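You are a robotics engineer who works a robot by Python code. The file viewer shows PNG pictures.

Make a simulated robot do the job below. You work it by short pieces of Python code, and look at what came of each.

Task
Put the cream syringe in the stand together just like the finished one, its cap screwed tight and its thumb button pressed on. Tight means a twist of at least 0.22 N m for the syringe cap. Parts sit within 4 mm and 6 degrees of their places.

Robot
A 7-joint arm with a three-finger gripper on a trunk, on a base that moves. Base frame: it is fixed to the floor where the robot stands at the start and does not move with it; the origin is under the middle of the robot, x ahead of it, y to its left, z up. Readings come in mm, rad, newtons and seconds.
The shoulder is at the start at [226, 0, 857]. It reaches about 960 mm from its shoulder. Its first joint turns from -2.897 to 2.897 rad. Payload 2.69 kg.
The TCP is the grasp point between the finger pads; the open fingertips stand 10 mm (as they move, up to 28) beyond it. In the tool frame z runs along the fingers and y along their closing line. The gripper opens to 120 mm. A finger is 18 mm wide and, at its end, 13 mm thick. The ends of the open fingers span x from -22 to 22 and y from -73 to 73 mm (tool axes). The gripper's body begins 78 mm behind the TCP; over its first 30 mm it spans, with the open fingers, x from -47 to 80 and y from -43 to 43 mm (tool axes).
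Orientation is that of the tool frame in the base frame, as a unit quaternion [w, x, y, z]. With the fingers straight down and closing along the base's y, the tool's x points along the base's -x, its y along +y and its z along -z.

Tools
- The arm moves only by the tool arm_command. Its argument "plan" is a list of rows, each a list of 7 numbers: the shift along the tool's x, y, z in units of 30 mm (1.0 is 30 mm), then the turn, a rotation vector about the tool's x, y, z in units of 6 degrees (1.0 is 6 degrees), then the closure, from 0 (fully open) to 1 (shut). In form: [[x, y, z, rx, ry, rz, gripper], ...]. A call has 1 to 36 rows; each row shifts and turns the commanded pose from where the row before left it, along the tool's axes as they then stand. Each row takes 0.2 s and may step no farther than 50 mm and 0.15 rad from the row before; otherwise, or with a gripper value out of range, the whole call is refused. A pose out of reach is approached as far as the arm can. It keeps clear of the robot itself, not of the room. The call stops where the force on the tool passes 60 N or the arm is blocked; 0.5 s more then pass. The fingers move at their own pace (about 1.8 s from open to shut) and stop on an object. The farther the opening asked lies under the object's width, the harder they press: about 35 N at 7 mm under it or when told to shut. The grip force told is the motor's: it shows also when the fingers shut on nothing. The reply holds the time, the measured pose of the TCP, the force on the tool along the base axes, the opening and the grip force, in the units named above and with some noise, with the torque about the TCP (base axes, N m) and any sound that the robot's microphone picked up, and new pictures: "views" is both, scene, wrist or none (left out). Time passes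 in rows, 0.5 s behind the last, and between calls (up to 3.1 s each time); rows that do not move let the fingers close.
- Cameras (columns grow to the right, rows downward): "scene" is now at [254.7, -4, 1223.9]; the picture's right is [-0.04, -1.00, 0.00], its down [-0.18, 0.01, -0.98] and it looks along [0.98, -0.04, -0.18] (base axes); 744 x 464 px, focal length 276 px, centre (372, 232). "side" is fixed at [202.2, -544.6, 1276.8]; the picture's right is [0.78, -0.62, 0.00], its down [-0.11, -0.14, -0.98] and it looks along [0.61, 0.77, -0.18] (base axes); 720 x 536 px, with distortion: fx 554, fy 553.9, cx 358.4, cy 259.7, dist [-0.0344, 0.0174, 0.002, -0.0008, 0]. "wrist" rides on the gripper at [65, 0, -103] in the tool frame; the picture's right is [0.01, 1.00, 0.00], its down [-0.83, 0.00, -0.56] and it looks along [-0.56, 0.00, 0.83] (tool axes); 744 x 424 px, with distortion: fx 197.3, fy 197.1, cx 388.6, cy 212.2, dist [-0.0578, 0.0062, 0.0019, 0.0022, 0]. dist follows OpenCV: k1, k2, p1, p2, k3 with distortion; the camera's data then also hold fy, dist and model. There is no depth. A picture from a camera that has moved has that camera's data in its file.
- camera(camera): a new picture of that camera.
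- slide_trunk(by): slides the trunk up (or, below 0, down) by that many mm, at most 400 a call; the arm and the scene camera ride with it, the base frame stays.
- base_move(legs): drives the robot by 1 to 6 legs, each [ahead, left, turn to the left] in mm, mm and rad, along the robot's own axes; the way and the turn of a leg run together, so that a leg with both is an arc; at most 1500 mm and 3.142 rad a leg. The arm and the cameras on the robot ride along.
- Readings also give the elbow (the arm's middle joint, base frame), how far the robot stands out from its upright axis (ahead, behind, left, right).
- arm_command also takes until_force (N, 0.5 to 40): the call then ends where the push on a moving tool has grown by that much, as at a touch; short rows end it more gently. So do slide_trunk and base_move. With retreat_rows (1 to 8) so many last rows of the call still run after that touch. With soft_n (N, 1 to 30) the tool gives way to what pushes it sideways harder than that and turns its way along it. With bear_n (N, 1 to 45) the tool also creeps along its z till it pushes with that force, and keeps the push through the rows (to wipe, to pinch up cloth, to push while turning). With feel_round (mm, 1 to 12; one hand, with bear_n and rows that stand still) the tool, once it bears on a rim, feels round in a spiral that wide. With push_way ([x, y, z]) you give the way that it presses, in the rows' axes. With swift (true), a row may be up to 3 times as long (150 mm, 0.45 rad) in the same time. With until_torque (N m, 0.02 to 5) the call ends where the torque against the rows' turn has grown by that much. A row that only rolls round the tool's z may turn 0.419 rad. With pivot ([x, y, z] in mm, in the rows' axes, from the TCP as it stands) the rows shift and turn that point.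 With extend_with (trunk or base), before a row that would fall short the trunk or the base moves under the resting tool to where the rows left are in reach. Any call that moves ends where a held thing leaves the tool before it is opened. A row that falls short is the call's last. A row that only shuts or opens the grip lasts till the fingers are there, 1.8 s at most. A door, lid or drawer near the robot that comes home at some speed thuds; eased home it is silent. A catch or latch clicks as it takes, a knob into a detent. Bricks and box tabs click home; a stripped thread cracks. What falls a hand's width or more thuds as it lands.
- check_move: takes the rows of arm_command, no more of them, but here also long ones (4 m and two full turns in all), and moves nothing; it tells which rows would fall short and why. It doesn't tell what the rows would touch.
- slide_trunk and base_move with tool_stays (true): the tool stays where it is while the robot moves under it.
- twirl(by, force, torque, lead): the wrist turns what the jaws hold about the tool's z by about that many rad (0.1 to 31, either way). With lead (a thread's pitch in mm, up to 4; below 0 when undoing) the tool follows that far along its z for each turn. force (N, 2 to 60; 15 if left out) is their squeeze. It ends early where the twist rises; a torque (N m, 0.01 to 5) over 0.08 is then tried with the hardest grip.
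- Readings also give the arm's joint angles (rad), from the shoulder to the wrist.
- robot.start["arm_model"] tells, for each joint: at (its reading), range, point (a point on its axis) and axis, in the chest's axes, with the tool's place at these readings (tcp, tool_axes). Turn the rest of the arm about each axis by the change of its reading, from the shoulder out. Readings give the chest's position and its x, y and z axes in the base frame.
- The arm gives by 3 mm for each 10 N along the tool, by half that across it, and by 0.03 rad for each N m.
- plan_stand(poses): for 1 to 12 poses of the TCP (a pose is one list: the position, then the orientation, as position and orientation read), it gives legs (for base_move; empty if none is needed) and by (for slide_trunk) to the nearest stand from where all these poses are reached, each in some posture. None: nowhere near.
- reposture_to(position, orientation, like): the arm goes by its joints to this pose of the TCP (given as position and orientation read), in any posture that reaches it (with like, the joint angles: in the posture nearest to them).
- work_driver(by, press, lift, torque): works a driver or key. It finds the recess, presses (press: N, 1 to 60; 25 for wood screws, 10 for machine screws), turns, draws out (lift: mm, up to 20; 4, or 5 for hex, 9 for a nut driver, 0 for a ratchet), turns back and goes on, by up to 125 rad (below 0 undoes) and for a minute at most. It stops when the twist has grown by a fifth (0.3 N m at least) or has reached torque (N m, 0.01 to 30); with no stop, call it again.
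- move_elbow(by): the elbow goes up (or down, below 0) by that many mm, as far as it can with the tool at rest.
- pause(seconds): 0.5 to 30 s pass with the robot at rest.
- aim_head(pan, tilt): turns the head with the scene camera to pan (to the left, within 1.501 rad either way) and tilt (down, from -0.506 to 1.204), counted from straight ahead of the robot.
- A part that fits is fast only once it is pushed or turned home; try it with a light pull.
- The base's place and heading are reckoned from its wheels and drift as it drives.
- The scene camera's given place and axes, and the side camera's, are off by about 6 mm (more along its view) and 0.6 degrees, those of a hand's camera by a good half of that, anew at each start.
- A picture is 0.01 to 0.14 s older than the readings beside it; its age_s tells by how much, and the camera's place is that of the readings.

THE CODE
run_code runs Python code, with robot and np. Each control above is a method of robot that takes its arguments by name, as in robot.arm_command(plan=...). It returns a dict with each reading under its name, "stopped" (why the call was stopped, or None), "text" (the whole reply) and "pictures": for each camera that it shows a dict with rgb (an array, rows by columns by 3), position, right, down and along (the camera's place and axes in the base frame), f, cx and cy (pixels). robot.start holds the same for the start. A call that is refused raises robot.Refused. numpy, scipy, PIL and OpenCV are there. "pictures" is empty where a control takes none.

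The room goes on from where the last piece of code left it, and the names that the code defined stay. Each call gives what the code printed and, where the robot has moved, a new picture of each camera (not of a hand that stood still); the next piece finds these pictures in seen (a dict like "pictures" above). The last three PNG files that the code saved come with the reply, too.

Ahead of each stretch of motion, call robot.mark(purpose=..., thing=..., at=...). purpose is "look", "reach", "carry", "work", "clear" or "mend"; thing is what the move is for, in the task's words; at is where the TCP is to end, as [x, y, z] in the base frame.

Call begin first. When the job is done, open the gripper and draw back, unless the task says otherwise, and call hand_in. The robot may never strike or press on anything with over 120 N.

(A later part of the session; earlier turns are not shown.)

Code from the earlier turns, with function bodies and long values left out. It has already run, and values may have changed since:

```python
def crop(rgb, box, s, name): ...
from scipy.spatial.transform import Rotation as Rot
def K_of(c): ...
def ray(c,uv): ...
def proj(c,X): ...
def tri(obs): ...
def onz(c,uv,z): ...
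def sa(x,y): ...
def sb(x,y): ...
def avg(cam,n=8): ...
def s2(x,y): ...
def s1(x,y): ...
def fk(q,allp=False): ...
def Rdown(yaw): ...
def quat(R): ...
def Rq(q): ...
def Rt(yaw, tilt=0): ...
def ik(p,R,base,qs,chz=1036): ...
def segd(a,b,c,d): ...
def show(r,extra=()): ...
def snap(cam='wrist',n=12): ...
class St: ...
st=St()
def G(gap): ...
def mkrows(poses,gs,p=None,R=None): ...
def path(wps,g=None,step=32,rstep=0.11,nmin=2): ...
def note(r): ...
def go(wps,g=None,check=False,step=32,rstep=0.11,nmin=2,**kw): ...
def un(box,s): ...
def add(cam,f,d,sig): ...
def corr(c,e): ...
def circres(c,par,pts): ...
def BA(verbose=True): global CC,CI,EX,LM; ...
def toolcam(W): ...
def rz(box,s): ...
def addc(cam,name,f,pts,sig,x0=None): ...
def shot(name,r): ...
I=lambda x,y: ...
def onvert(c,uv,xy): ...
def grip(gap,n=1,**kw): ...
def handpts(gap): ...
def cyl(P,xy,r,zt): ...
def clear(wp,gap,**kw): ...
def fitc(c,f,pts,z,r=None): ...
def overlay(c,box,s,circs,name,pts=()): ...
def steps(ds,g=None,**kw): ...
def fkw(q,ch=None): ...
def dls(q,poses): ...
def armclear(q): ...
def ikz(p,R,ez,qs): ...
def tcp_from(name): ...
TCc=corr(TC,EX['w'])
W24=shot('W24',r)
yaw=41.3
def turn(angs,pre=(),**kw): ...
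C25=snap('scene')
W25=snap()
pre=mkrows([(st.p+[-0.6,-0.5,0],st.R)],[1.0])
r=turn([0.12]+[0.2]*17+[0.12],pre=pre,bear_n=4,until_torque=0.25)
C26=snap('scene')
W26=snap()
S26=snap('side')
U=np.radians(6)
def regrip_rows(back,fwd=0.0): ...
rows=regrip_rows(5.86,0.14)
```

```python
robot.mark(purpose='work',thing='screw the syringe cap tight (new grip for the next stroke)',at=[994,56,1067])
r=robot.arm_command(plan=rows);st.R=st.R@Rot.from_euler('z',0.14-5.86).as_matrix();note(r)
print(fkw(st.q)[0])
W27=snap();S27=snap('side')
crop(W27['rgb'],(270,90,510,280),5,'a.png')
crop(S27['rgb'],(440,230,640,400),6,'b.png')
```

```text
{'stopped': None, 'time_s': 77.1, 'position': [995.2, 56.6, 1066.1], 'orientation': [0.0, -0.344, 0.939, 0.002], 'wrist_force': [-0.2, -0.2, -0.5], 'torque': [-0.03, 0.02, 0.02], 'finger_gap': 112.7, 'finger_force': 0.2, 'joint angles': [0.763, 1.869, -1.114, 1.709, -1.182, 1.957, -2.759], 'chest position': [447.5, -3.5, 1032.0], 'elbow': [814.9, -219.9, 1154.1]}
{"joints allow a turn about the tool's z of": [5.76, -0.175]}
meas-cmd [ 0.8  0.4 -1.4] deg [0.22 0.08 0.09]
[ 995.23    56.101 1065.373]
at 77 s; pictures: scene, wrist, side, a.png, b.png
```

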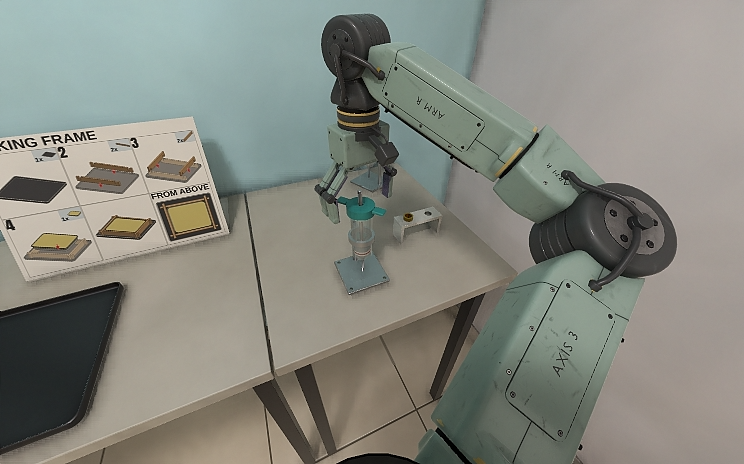

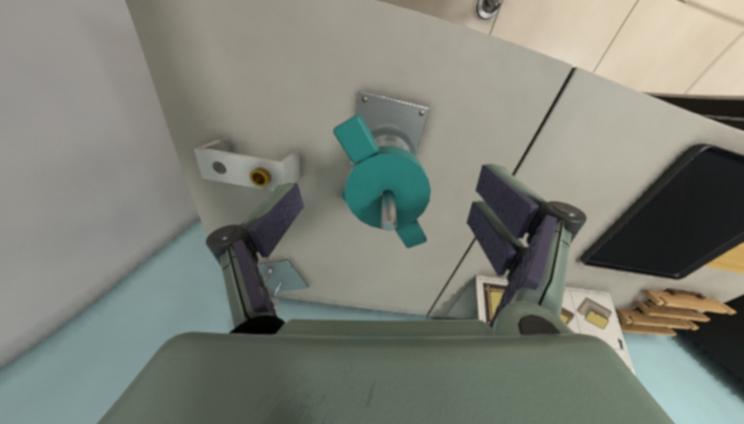

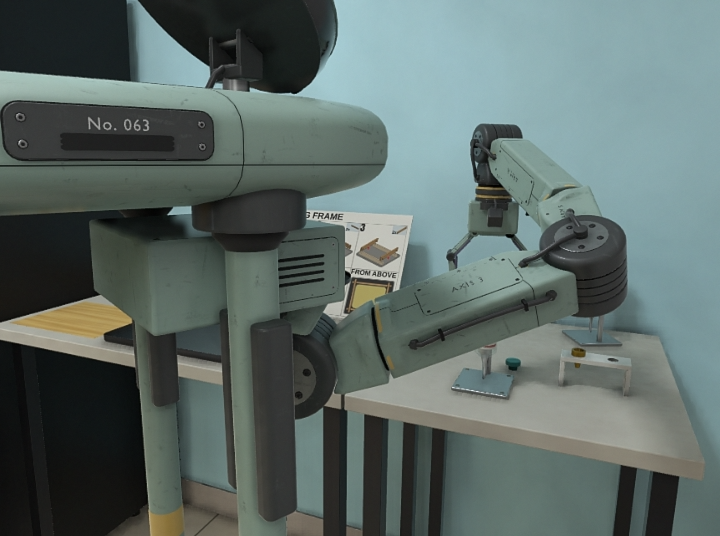

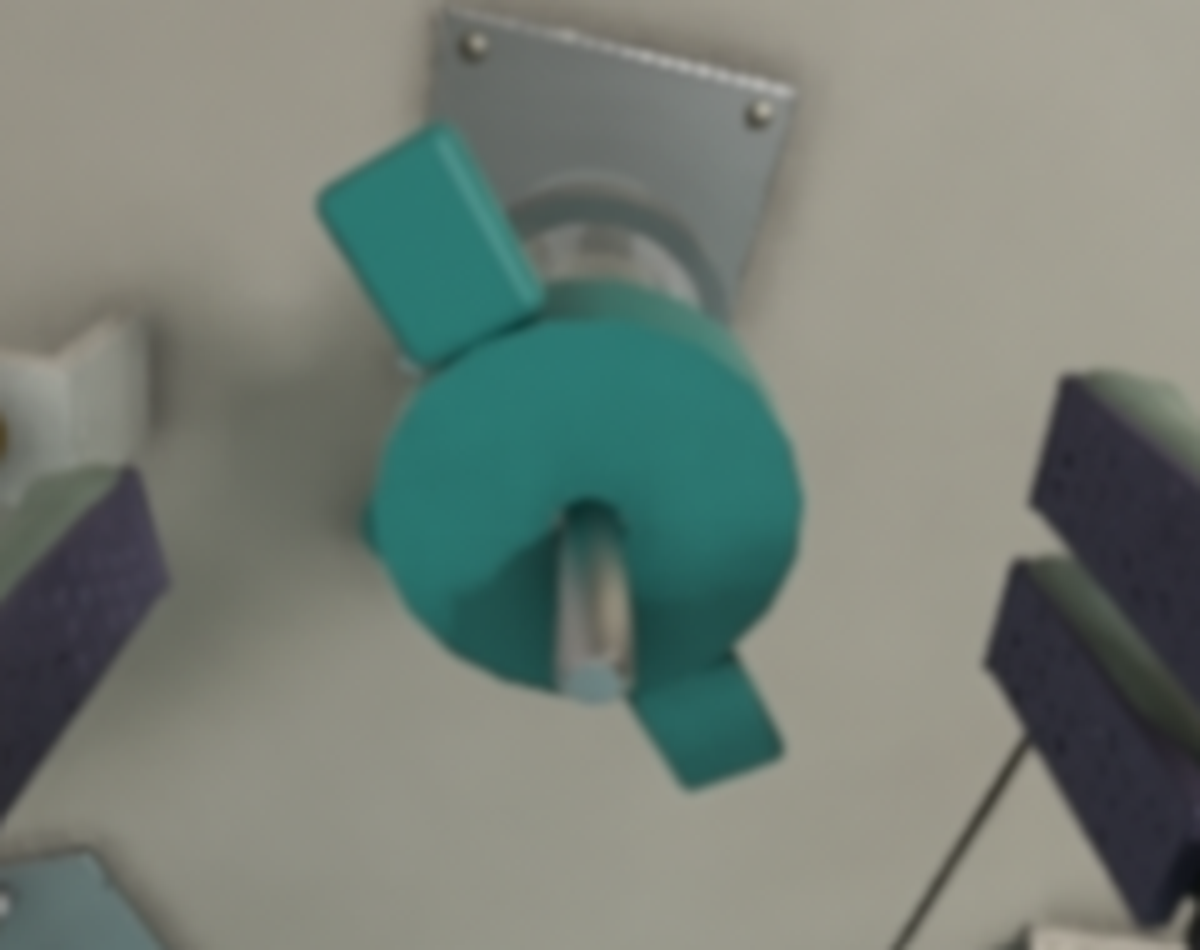

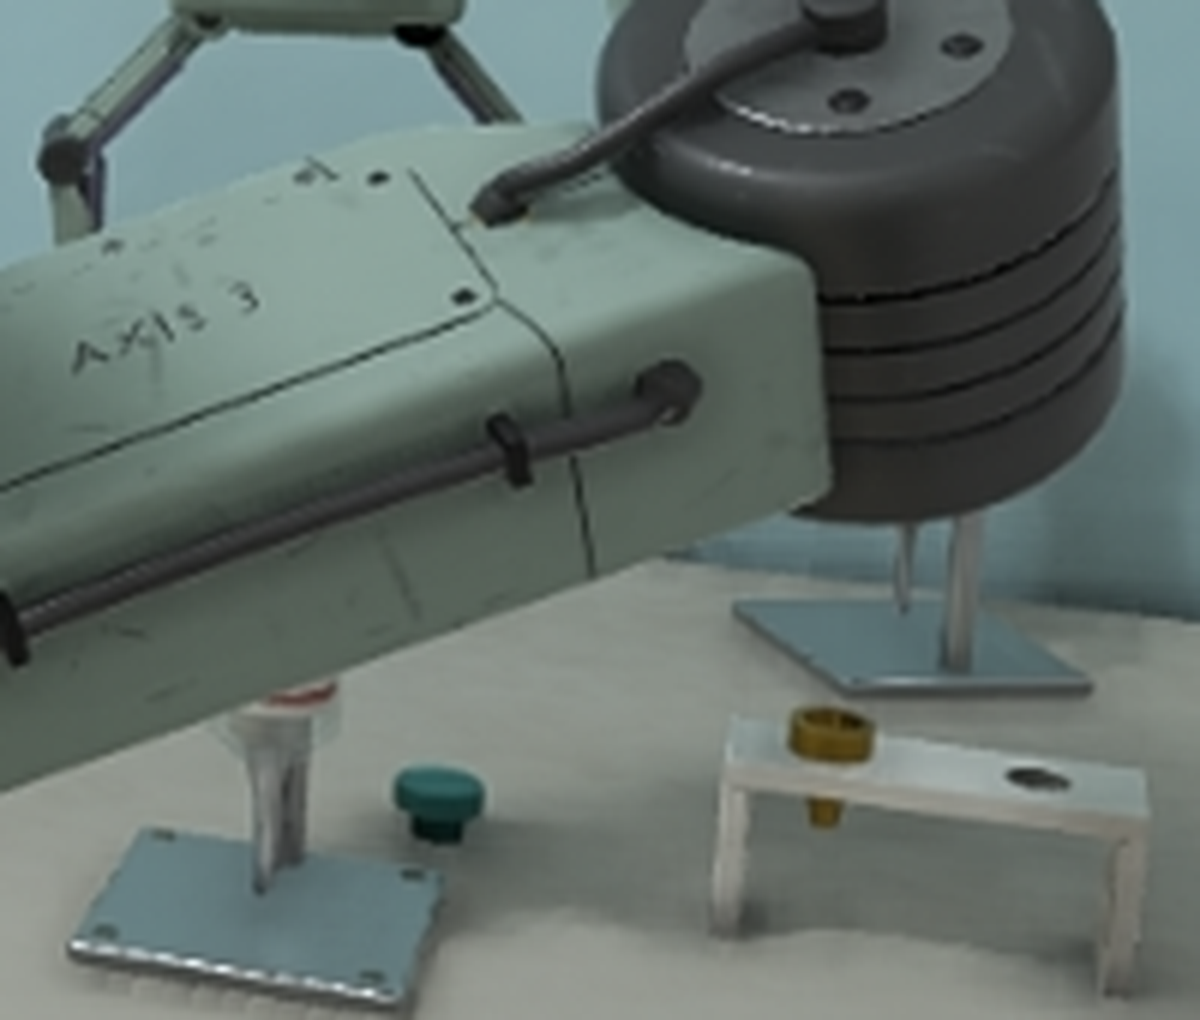

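```python
f27=un((270,90),5)
for z in (8,9,10): print(z,fitc(TCc,f27,[(372,505),(803,505),(590,316),(440,372),(745,378),(455,652),(735,640)],z))
d=st.R@np.array([1.3,0,0])
r=robot.arm_command(plan=mkrows([(st.p+d,st.R)],[G(100)])+[[0,0,0,0,0,0,1.0]]);st.p=np.array(r['position']);note(r)
F=np.array(r.get('mean force',r['wrist_force']))
if 52<r['finger_gap']<56.5 and np.linalg.norm(F[:2])<8:
    r=turn([0.12]+[0.2]*28+[0.12],bear_n=4,until_torque=0.25)
C28=snap('scene');W28=snap();S28=snap('side')
crop(W28['rgb'],(270,90,510,280),5,'a.png')
crop(S28['rgb'],(440,230,640,400),6,'b.png')
```

```text
8 (array([ 1.61, -0.3 , 26.99]), np.float64(0.31))
9 (array([ 1.05, -0.3 , 27.24]), np.float64(0.31))
10 (array([ 0.49, -0.31, 27.49]), np.float64(0.31))
{'stopped': None, 'time_s': 79.0, 'position': [992.4, 55.3, 1067.3], 'orientation': [0.001, -0.342, 0.94, 0.0], 'wrist_force': [0.1, 0.5, -0.2], 'torque': [0.0, 0.0, -0.05], 'finger_gap': 53.9, 'finger_force': 34.2, 'joint angles': [0.768, 1.869, -1.112, 1.714, -1.18, 1.957, -2.754], 'chest position': [447.4, -3.5, 1032.0], 'elbow': [811.1, -219.2, 1150.5]}
{"joints allow a turn about the tool's z of": [5.76, -0.175]}
meas-cmd [0. 0. 0.] deg [ 0.04 -0.11 -0.17]
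{'stopped': None, 'time_s': 85.4, 'position': [993.8, 55.0, 1063.2], 'orientation': [0.002, -0.54, 0.842, -0.001], 'wrist_force': [-1.4, -0.5, 2.1], 'torque': [-0.03, -0.03, 0.07], 'finger_gap': 53.9, 'finger_force': 33.1, 'joint angles': [0.892, 2.182, -1.351, 1.721, -0.935, 1.66, 2.92], 'chest position': [447.3, -3.5, 1031.9], 'elbow': [754.4, -211.4, 1245.3]}
{"joints allow a turn about the tool's z of": [0.0, -6.109]}
meas-cmd [0. 0. 0.] deg [ 0.03 -0.25 -0.2 ]
yaw 65.3 z axis [ 0.004  0.    -1.   ] fk [ 994.184   55.089 1063.033]
at 85 s; pictures: scene, wrist, side, a.png, b.png
```

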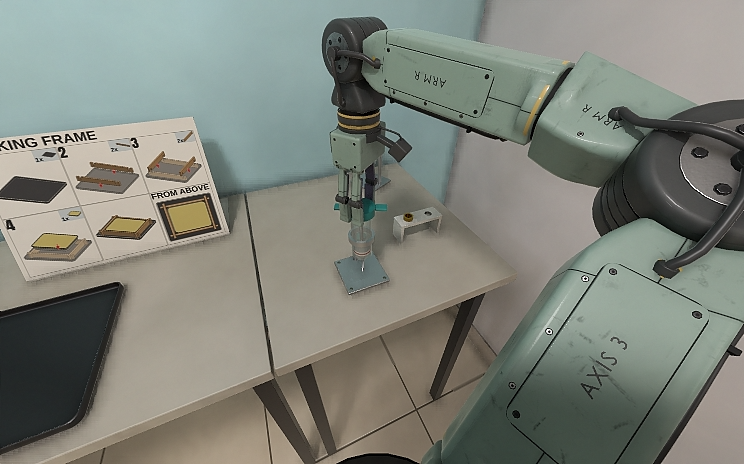

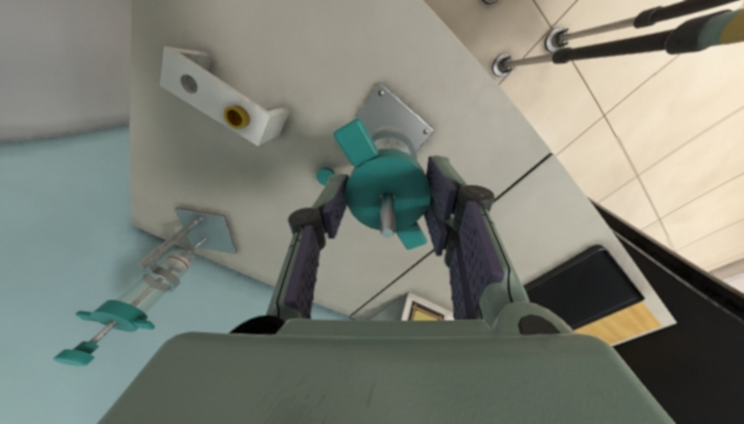

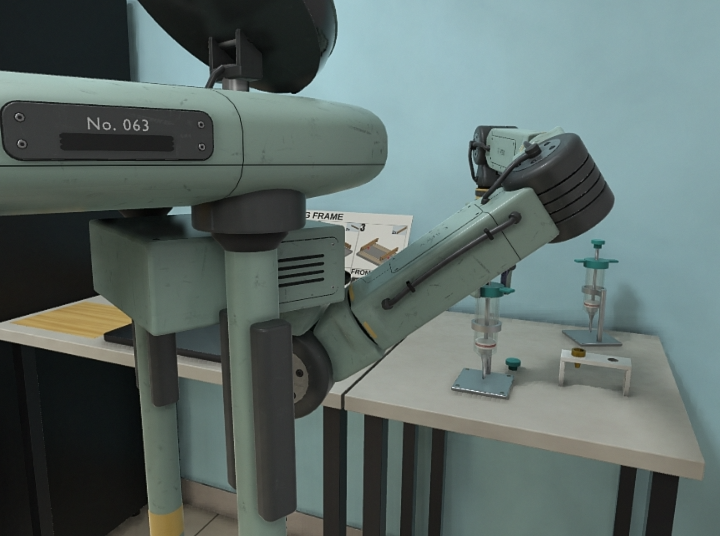

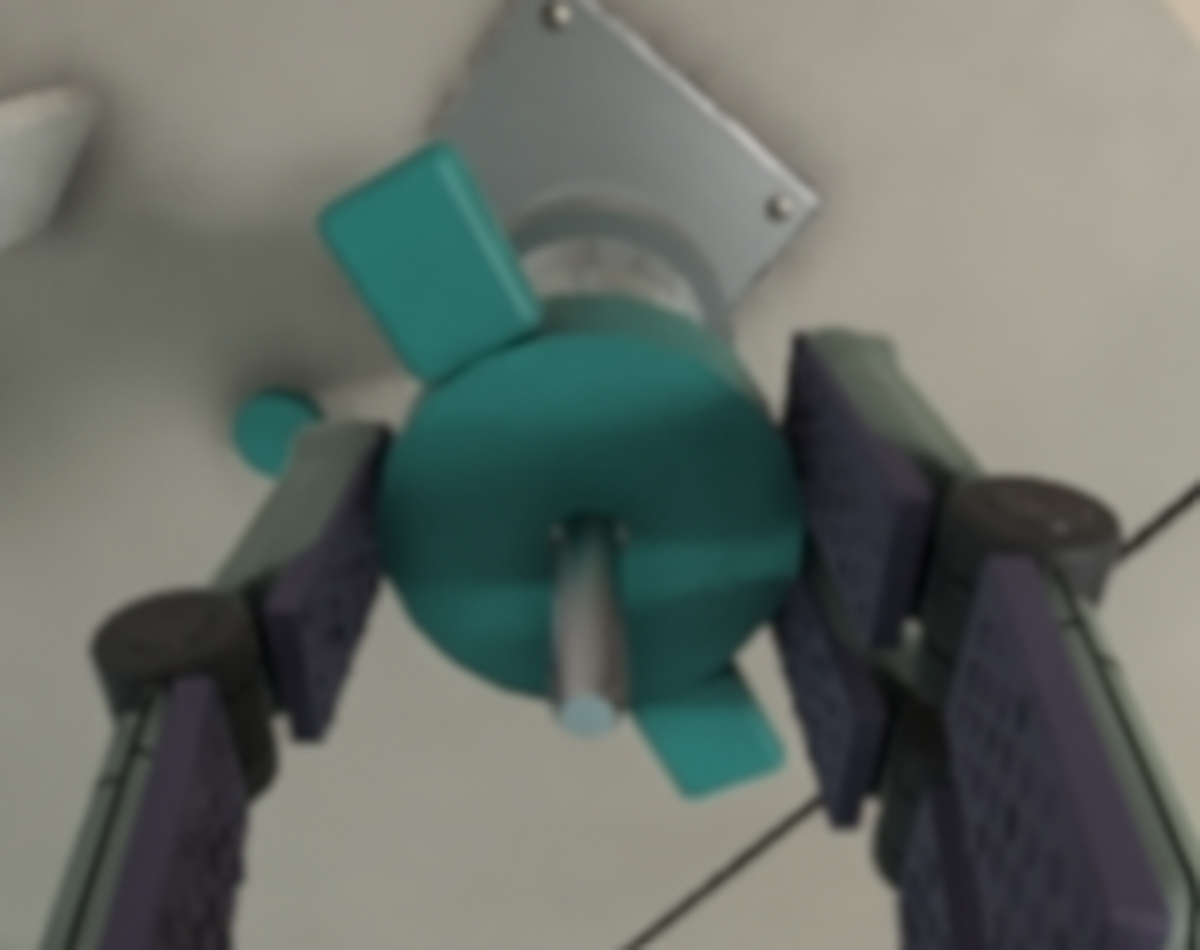

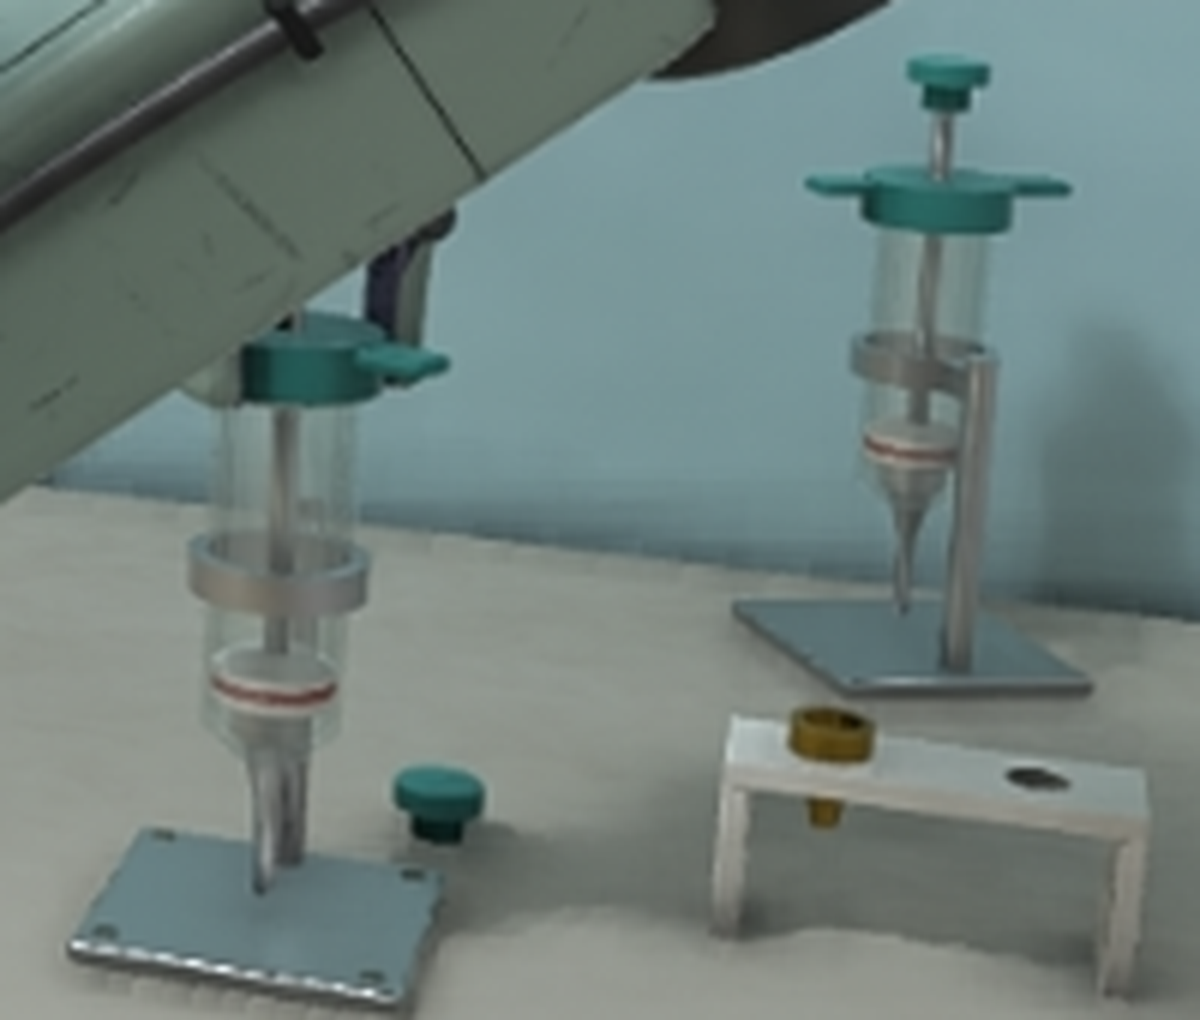

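```python
back=np.radians(231)
rows=regrip_rows(back)+[[0,0,0,0,0,0,G(113)],[0,0,0,0,0,0,1.0]]
r=robot.arm_command(plan=rows);st.R=st.R@Rot.from_euler('z',-back).as_matrix();note(r)
W29=snap()
robot.mark(purpose='work',thing='screw the syringe cap tight',at=[994,56,1060])
F=np.array(r.get('mean force',r['wrist_force']))
if not r['stopped'] and 52<r['finger_gap']<56.5 and np.linalg.norm(F[:2])<8:
    r=turn([0.1]+[0.16]*24+[0.09],bear_n=4,until_torque=0.25)
C30=snap('scene');W30=snap();S30=snap('side')
crop(np.hstack([W['rgb'][100:270,320:460] for W in (W29,W30)]),(0,0,280,170),5,'a.png')
crop(S30['rgb'],(440,230,640,400),6,'b.png')
```

```text
{'stopped': None, 'time_s': 90.5, 'position': [993.4, 56.8, 1062.0], 'orientation': [0.0, 0.526, 0.85, 0.003], 'wrist_force': [-0.4, 0.0, -0.7], 'torque': [0.0, 0.03, -0.01], 'finger_gap': 54.3, 'finger_force': 34.3, 'joint angles': [0.789, 1.899, -1.143, 1.724, -1.155, 1.909, -0.963], 'chest position': [447.4, -3.5, 1031.9], 'elbow': [804.3, -222.0, 1163.0]}
{'mean force': [0.08, 0.11, 0.18], "joints allow a turn about the tool's z of": [4.014, -2.094]}
meas-cmd [-0.4  1.8 -1.2] deg [ 0.29 -0.18 -0.05]
{'stopped': None, 'time_s': 96.2, 'position': [993.3, 55.5, 1059.9], 'orientation': [0.003, -0.54, 0.841, 0.0], 'wrist_force': [2.0, 3.0, 5.0], 'torque': [0.01, 0.02, 0.02], 'finger_gap': 53.9, 'finger_force': 33.1, 'joint angles': [0.894, 2.182, -1.358, 1.728, -0.934, 1.648, 2.92], 'chest position': [447.2, -3.4, 1032.0], 'elbow': [753.0, -210.9, 1243.1]}
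{"joints allow a turn about the tool's z of": [0.0, -6.109]}
meas-cmd [0. 0. 0.] deg [ 0.19 -0.29 -0.24]
yaw 65.4 z axis [ 0.005  0.003 -1.   ] fk [ 994.217   55.672 1059.437]
at 96 s; pictures: scene, wrist, side, a.png, b.png
```

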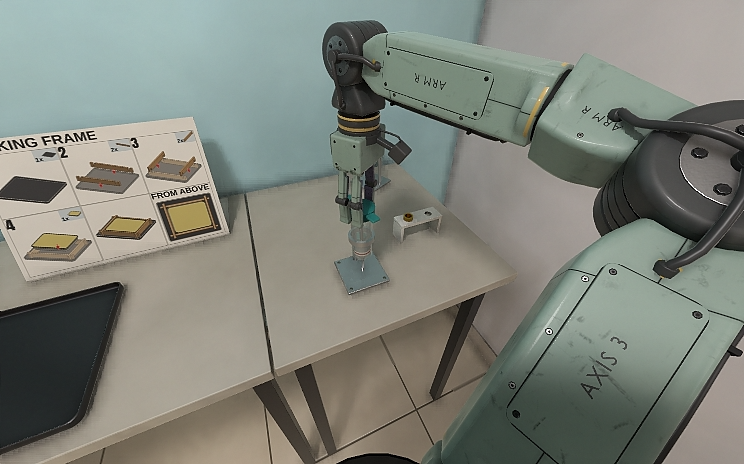

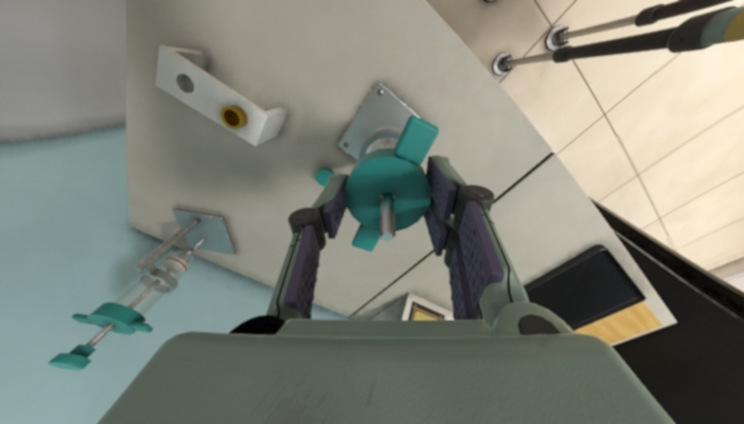

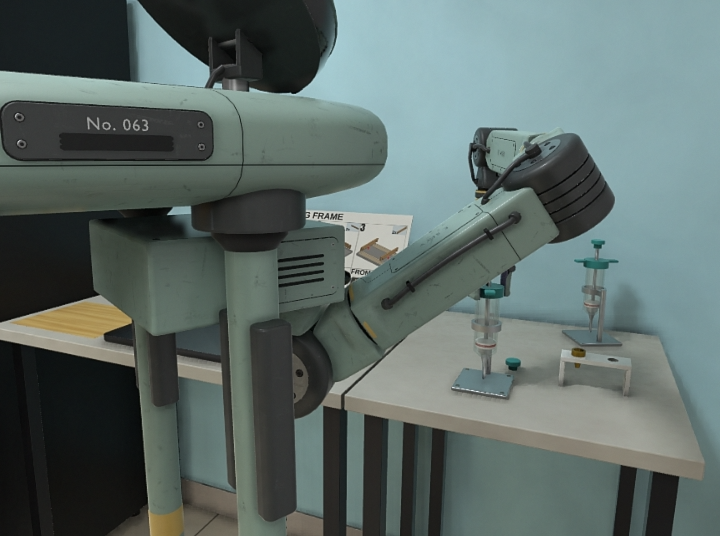

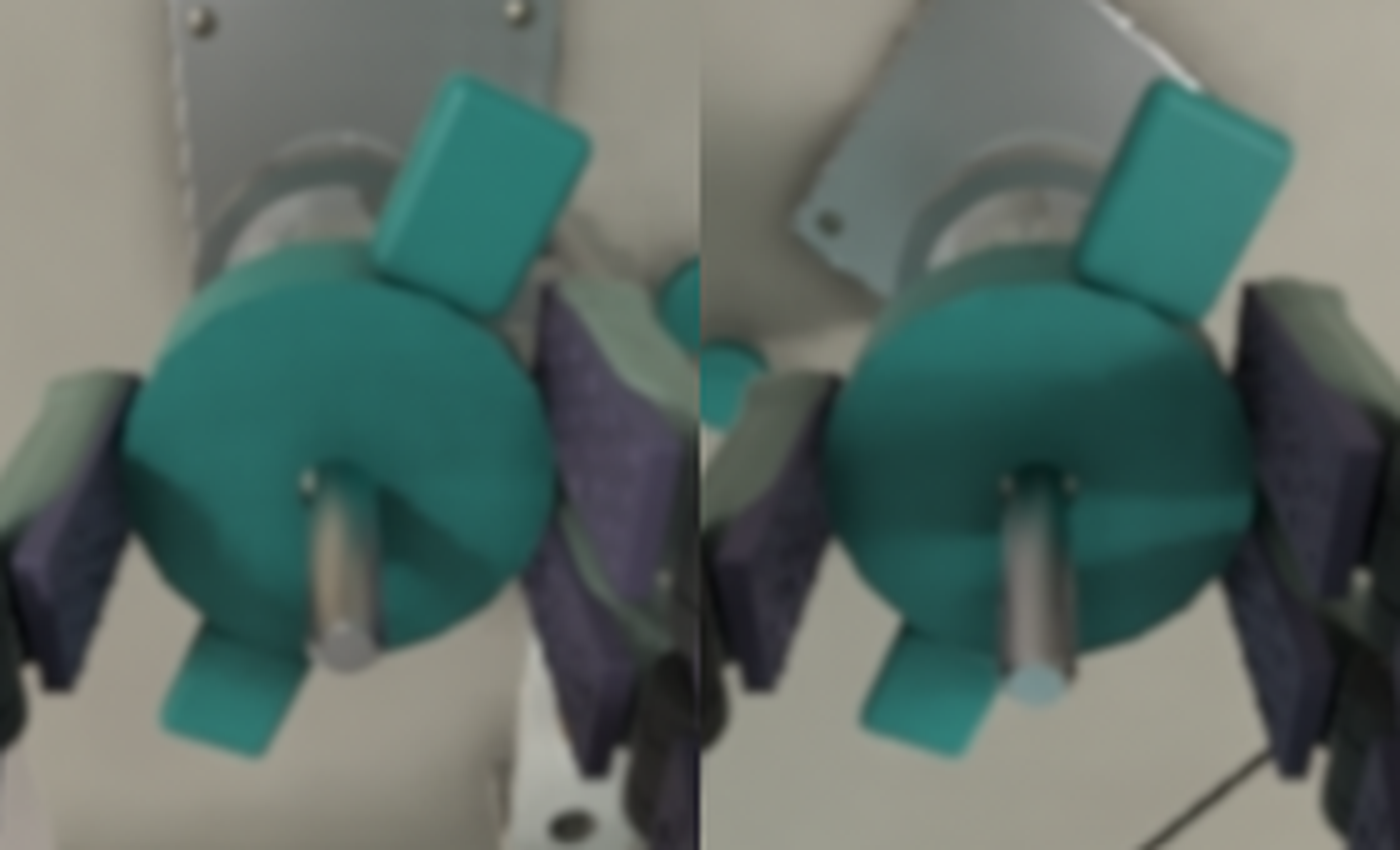

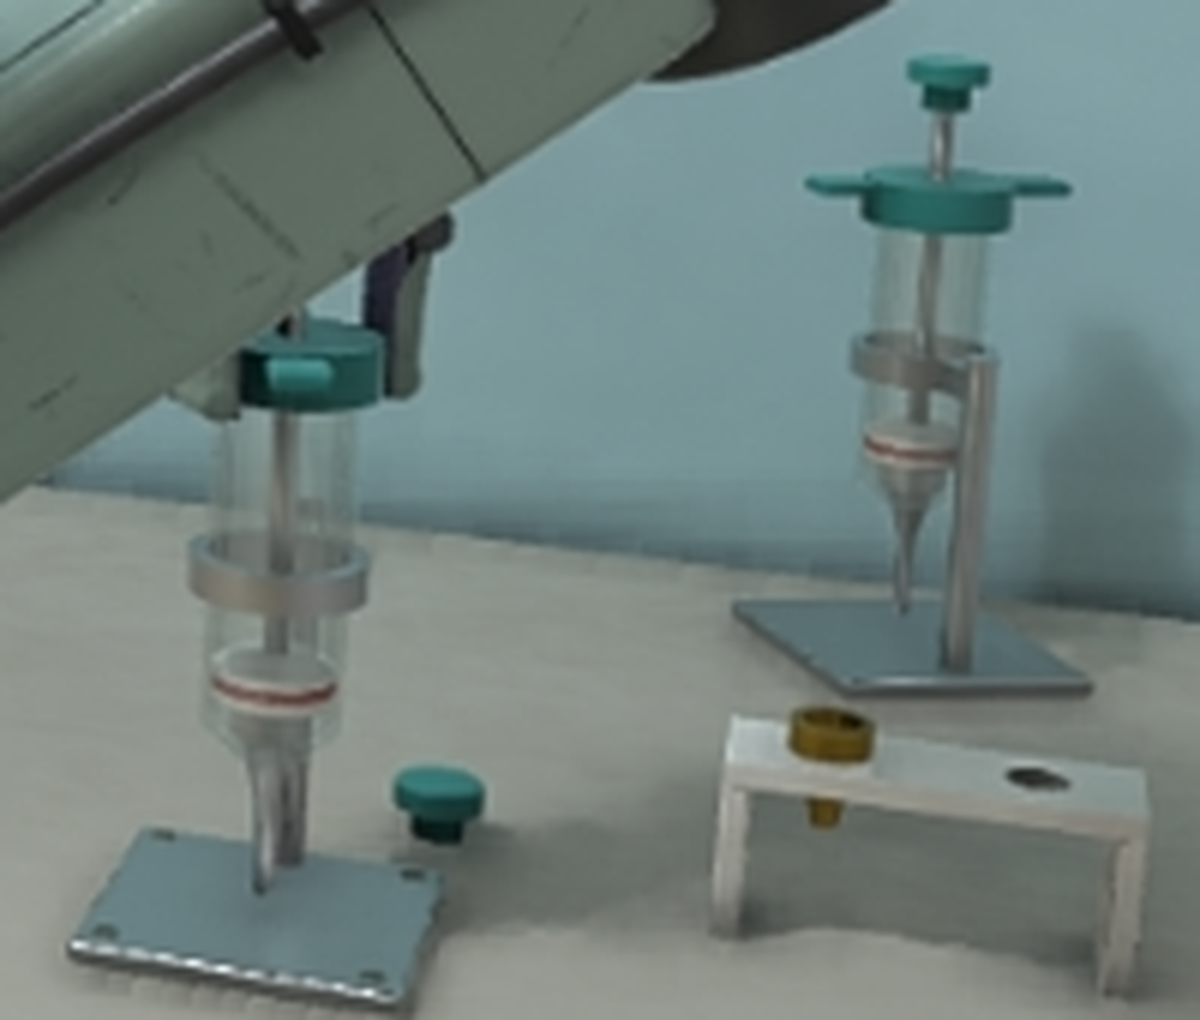

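```python
back=np.radians(334)
robot.mark(purpose='work',thing='screw the syringe cap tight (new grip for the next stroke)',at=[994,56,1060])
rows=regrip_rows(back)+[[0,0,0,0,0,0,G(113)],[0,0,0,0,0,0,1.0]]
r=robot.arm_command(plan=rows);st.R=st.R@Rot.from_euler('z',-back).as_matrix();note(r)
W31=snap()
robot.mark(purpose='work',thing='screw the syringe cap tight',at=[994,56,1058])
F=np.array(r.get('mean force',r['wrist_force']))
if not r['stopped'] and 52<r['finger_gap']<56.5 and np.linalg.norm(F[:2])<8:
    r=turn([0.11]*36,bear_n=4,until_torque=0.17)
    print(r['text'][-400:])
C32=snap('scene');W32=snap();S32=snap('side')
crop(np.hstack([W['rgb'][100:270,320:460] for W in (W31,W32)]),(0,0,280,170),5,'a.png')
crop(S32['rgb'],(440,230,640,400),6,'b.png')
```

```text
{'stopped': None, 'time_s': 102.7, 'position': [993.3, 55.6, 1057.8], 'orientation': [0.004, -0.337, 0.942, 0.004], 'wrist_force': [0.2, -0.9, 0.3], 'torque': [-0.01, 0.06, 0.05], 'finger_gap': 53.9, 'finger_force': 33.1, 'joint angles': [0.792, 1.89, -1.141, 1.733, -1.162, 1.908, -2.754], 'chest position': [447.4, -3.5, 1031.8], 'elbow': [804.9, -227.9, 1158.1]}
{'mean force': [0.03, -0.04, -0.01], "joints allow a turn about the tool's z of": [5.76, -0.175]}
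meas-cmd [ 0.   0.1 -2.1] deg [ 0.59 -0.28 -0.28]
{'stopped': 'stopped in row 28: the torque grew by the amount asked; the commanded pose is now the measured one', 'time_s': 108.8, 'position': [993.8, 56.9, 1057.7], 'orientation': [-0.001, 0.892, 0.451, 0.005], 'wrist_force': [0.9, 1.0, -0.2], 'torque': [-0.02, -0.05, -0.27], 'finger_gap': 53.9, 'finger_force': 33.2, 'joint angles': [0.892, 2.169, -1.349, 1.737, -0.946, 1.648, -0.003], 'chest position': [447.4, -3.5, 1031.8], 'elbow': [756.4, -214.9, 1241.4]}
{"joints allow a turn about the tool's z of": [2.967, -3.142], 'stopped in row 28': 'the torque grew by the amount asked; the commanded pose is now the measured one'}
meas-cmd [0. 0. 0.] deg [ 0.08 -0.61 60.89]
yaw -126.4 z axis [ 0.008  0.006 -1.   ] fk [ 993.812   57.483 1057.255]
 z of: [2.967, -3.142]
trunk travel left (down, up): [-609.0, 4.0]
robot x, y, heading: [321.7, -0.6, -0.008]
stands out: [731.0, 306.0, 306.0, 306.0]
chest position: [447.4, -3.5, 1031.8]
chest axes: [[0.9999, -0.0101, 0.0], [0.0101, 0.9999, -0.0002], [0.0, 0.0002, 1.0]]
head pan, tilt: [0.101, 0.7]
stopped in row 28: the torque grew by the amount asked; the commanded pose is now the measured one
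at 109 s; pictures: scene, wrist, side, a.png, b.png
```

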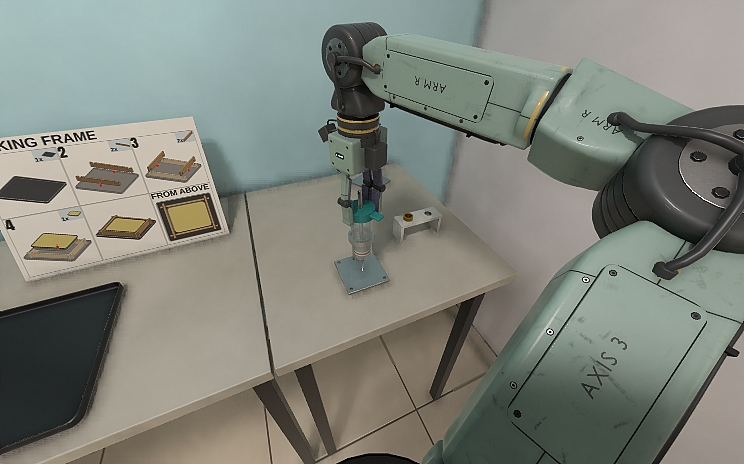

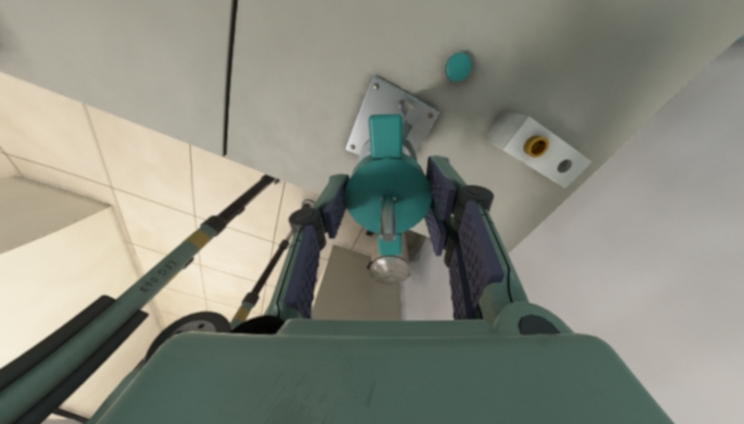

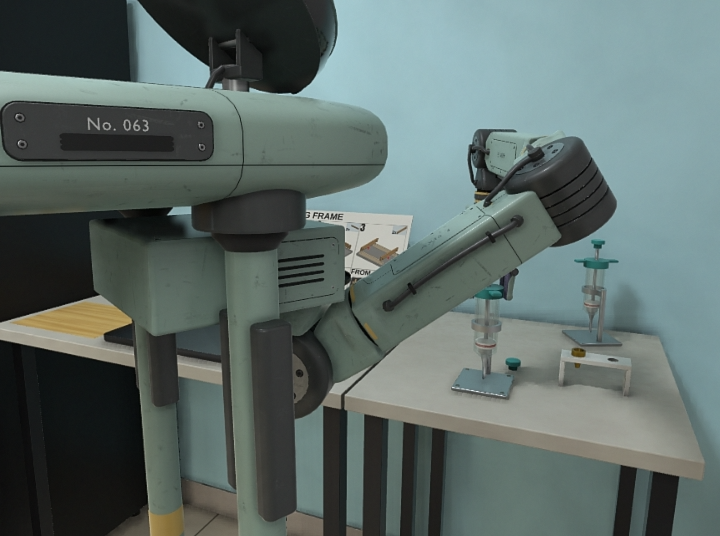

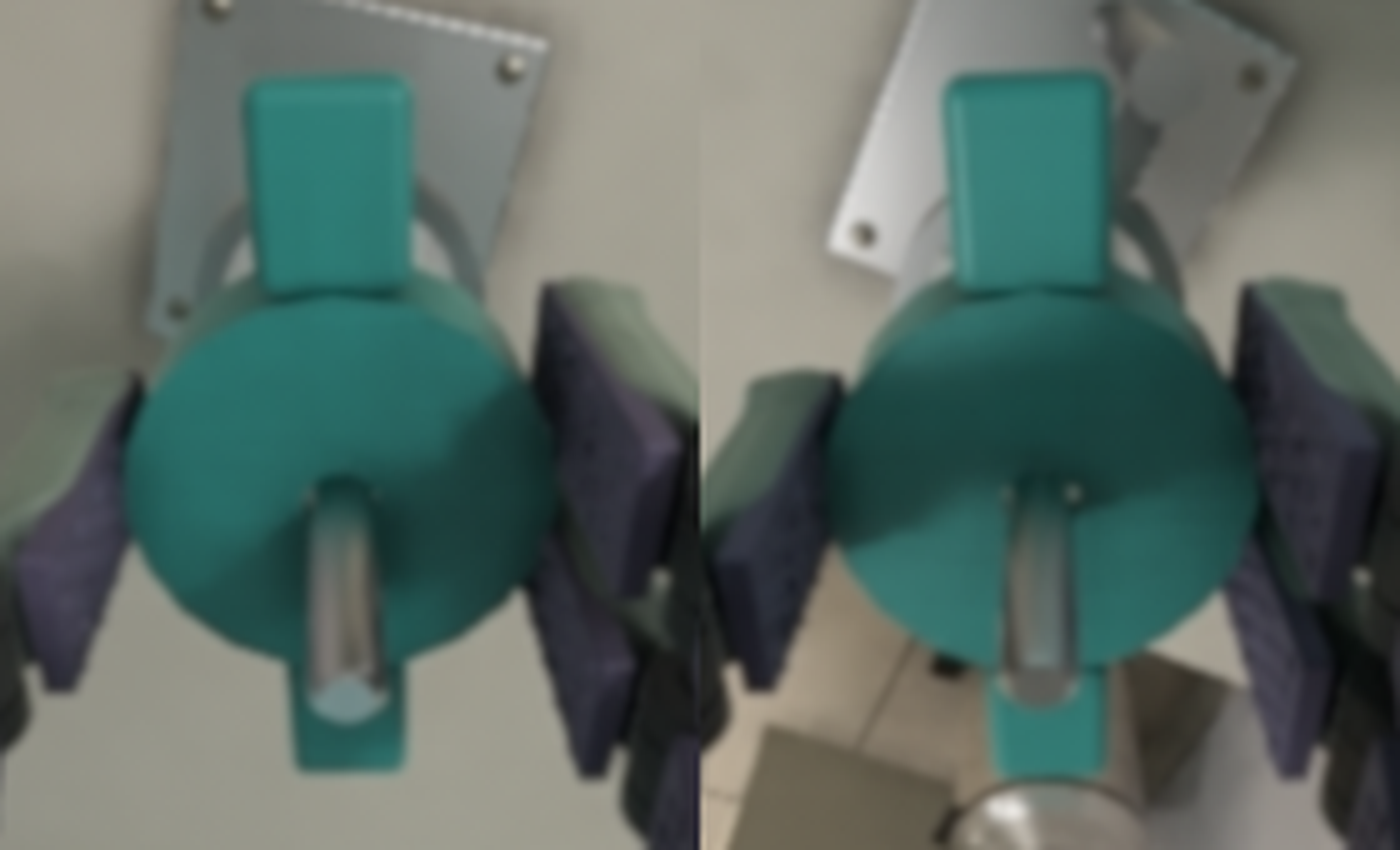

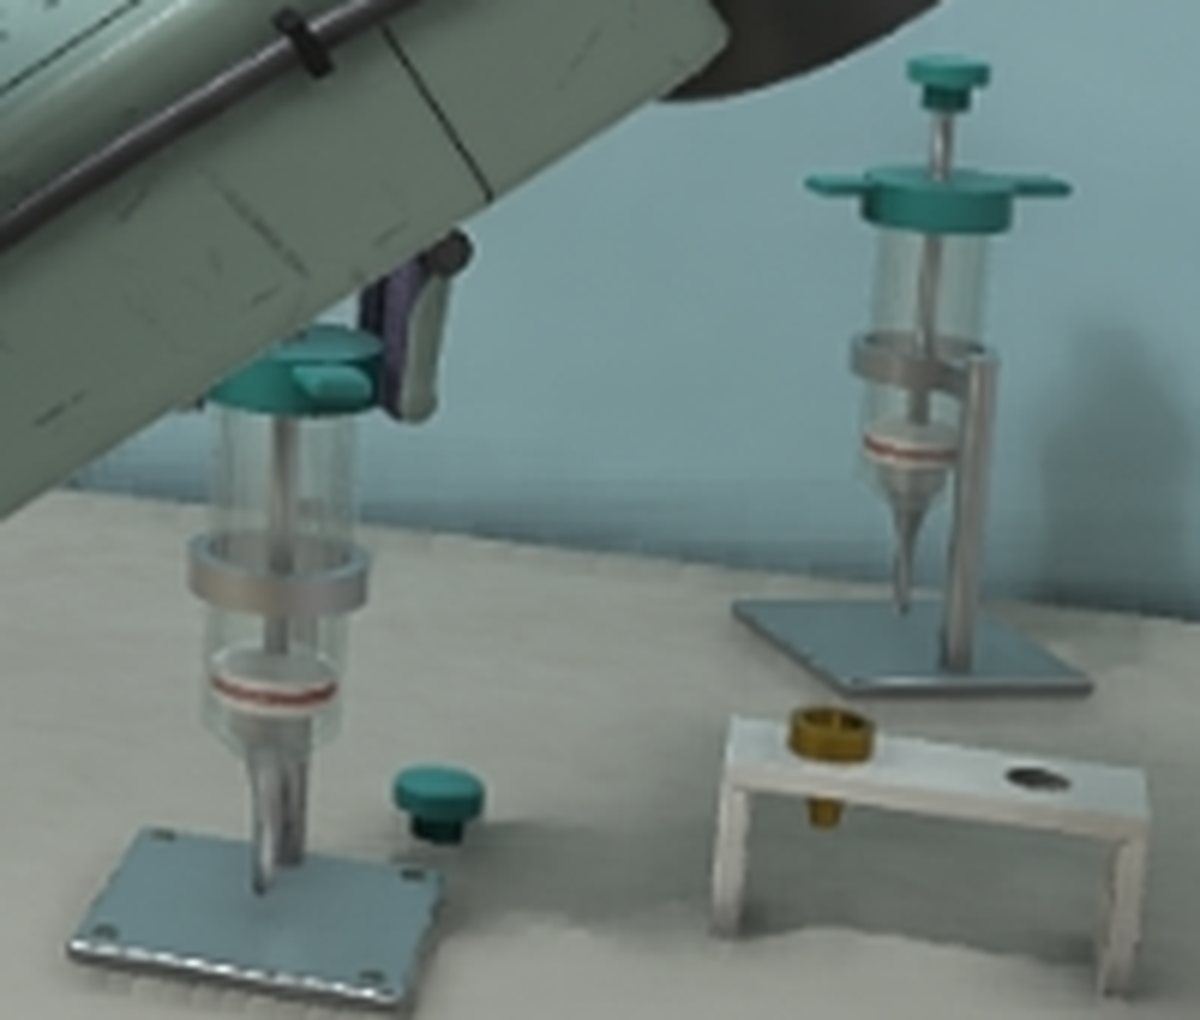

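```python
st.R=st.mR.copy()
r=turn([0.025]*4,until_torque=0.95)
print(r['text'][:400])
W33=snap()
crop(np.hstack([W['rgb'][100:270,320:460] for W in (W32,W33)]),(0,0,280,170),5,'a.png')
```

```text
{'stopped': None, 'time_s': 109.9, 'position': [993.9, 56.9, 1057.7], 'orientation': [-0.001, 0.909, 0.416, 0.005], 'wrist_force': [-0.7, 2.1, -0.2], 'torque': [-0.03, -0.05, 0.31], 'finger_gap': 53.9, 'finger_force': 33.8, 'joint angles': [0.869, 2.089, -1.292, 1.737, -1.012, 1.716, 0.119], 'chest position': [447.5, -3.4, 1031.7], 'elbow': [770.0, -220.2, 1218.2]}
{"joints allow a turn about the tool's z of": [2.793, -3.142]}
meas-cmd [0. 0. 0.] deg [-0.03 -0.02  1.27]
yaw -130.8 z axis [ 0.008  0.006 -1.   ] fk [ 994.29    56.996 1057.112]
time_s: 109.9
position: [993.9, 56.9, 1057.7]
orientation: [-0.001, 0.909, 0.416, 0.005]
wrist_force: [-0.7, 2.1, -0.2]
torque: [-0.03, -0.05, 0.31]
finger_gap: 53.9
finger_force: 33.8
joint angles: [0.869, 2.089, -1.292, 1.737, -1.012, 1.716, 0.119]
elbow: [770.0, -220.2, 1218.2]
joints allow a turn about the tool's z of: [2.793, -3.142]
trunk travel left (down, up): [-609.0, 4.0]
robot x, y, hea
at 110 s; pictures: scene, wrist, side, a.png
```

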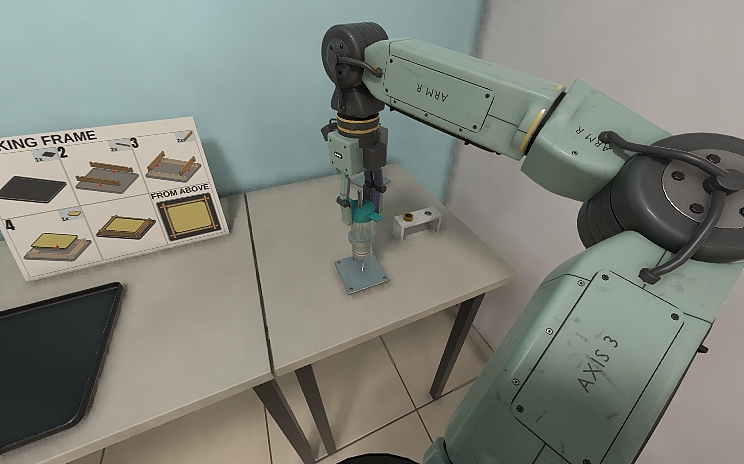

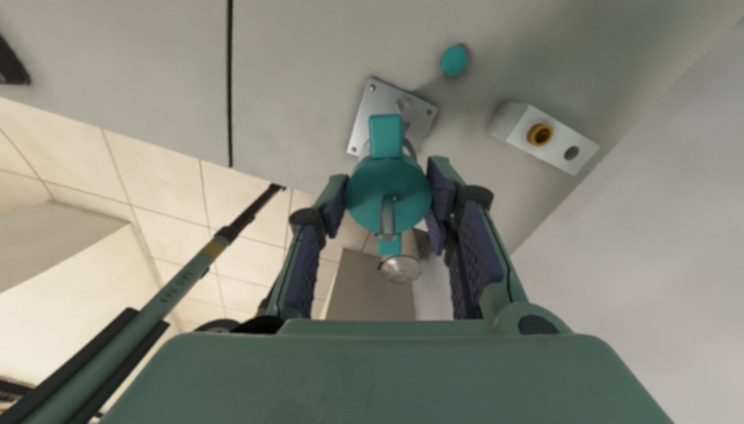

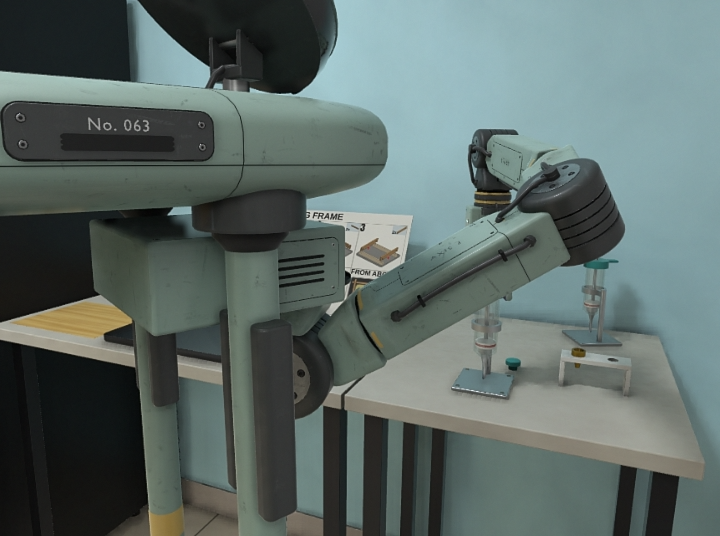

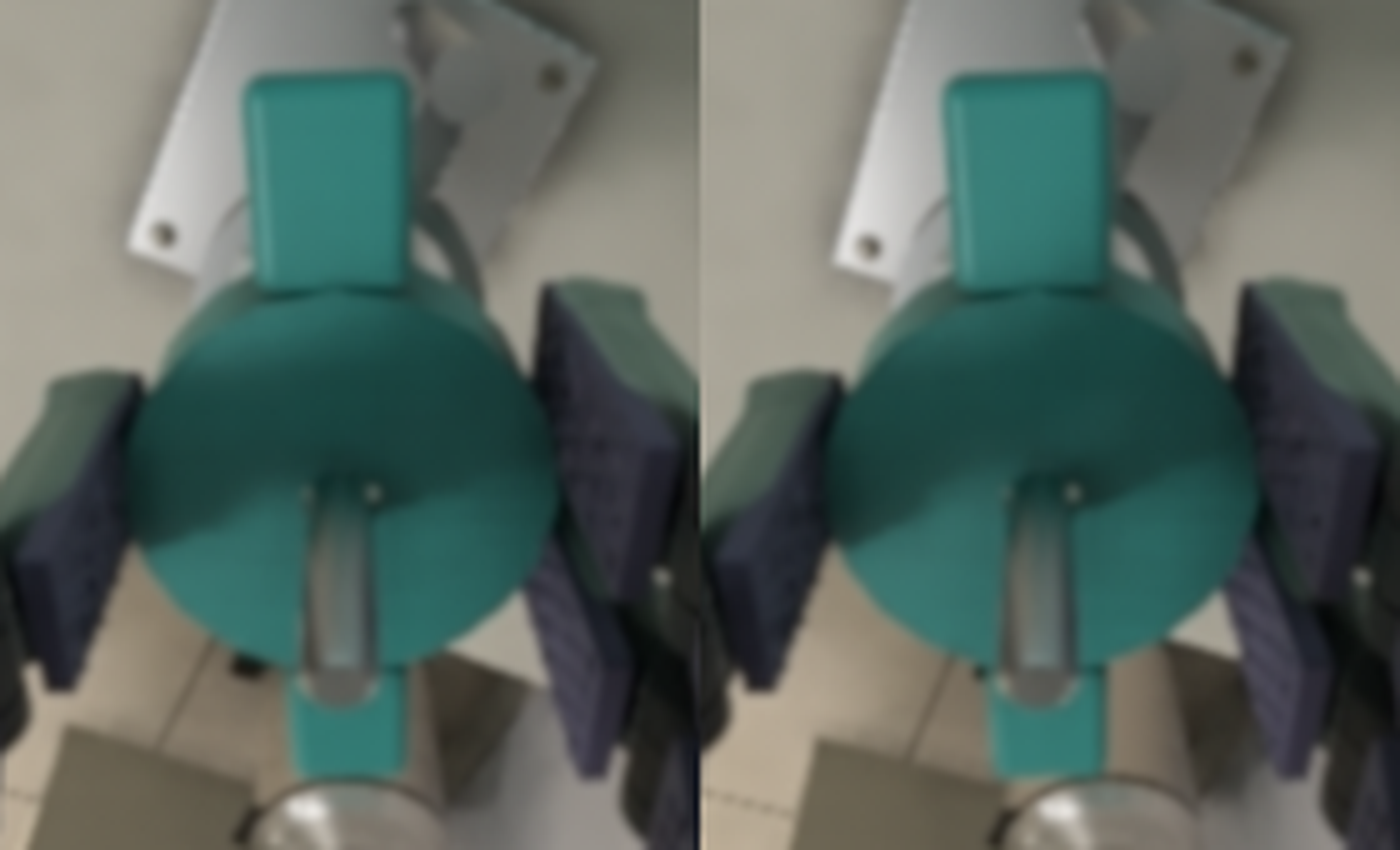

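```python
r=turn([0.025]*3,until_torque=0.5)
print(r['text'][-500:])
```

```text
{'stopped': None, 'time_s': 110.9, 'position': [994.0, 56.9, 1057.6], 'orientation': [-0.001, 0.924, 0.383, 0.006], 'wrist_force': [-0.8, -0.4, 0.7], 'torque': [-0.03, -0.02, 0.4], 'finger_gap': 53.9, 'finger_force': 33.4, 'joint angles': [0.853, 2.049, -1.262, 1.737, -1.045, 1.752, 0.211], 'chest position': [447.4, -3.5, 1031.6], 'elbow': [776.5, -223.3, 1206.9]}
{"joints allow a turn about the tool's z of": [2.793, -3.316]}
meas-cmd [0. 0. 0.] deg [-0.   -0.14  1.41]
yaw -135.0 z axis [ 0.01   0.006 -1.   ] fk [ 994.196   57.942 1057.421]
.8, -0.4, 0.7]
torque: [-0.03, -0.02, 0.4]
finger_gap: 53.9
finger_force: 33.4
joint angles: [0.853, 2.049, -1.262, 1.737, -1.045, 1.752, 0.211]
elbow: [776.5, -223.3, 1206.9]
joints allow a turn about the tool's z of: [2.793, -3.316]
trunk travel left (down, up): [-609.0, 4.0]
robot x, y, heading: [321.7, -0.6, -0.008]
stands out: [740.0, 306.0, 306.0, 306.0]
chest position: [447.4, -3.5, 1031.6]
chest axes: [[1.0, -0.0099, 0.0], [0.0099, 1.0, 0.0], [0.0, 0.0, 1.0]]
head pan, tilt: [0.101, 0.7]
at 111 s; pictures: scene, wrist, side
```

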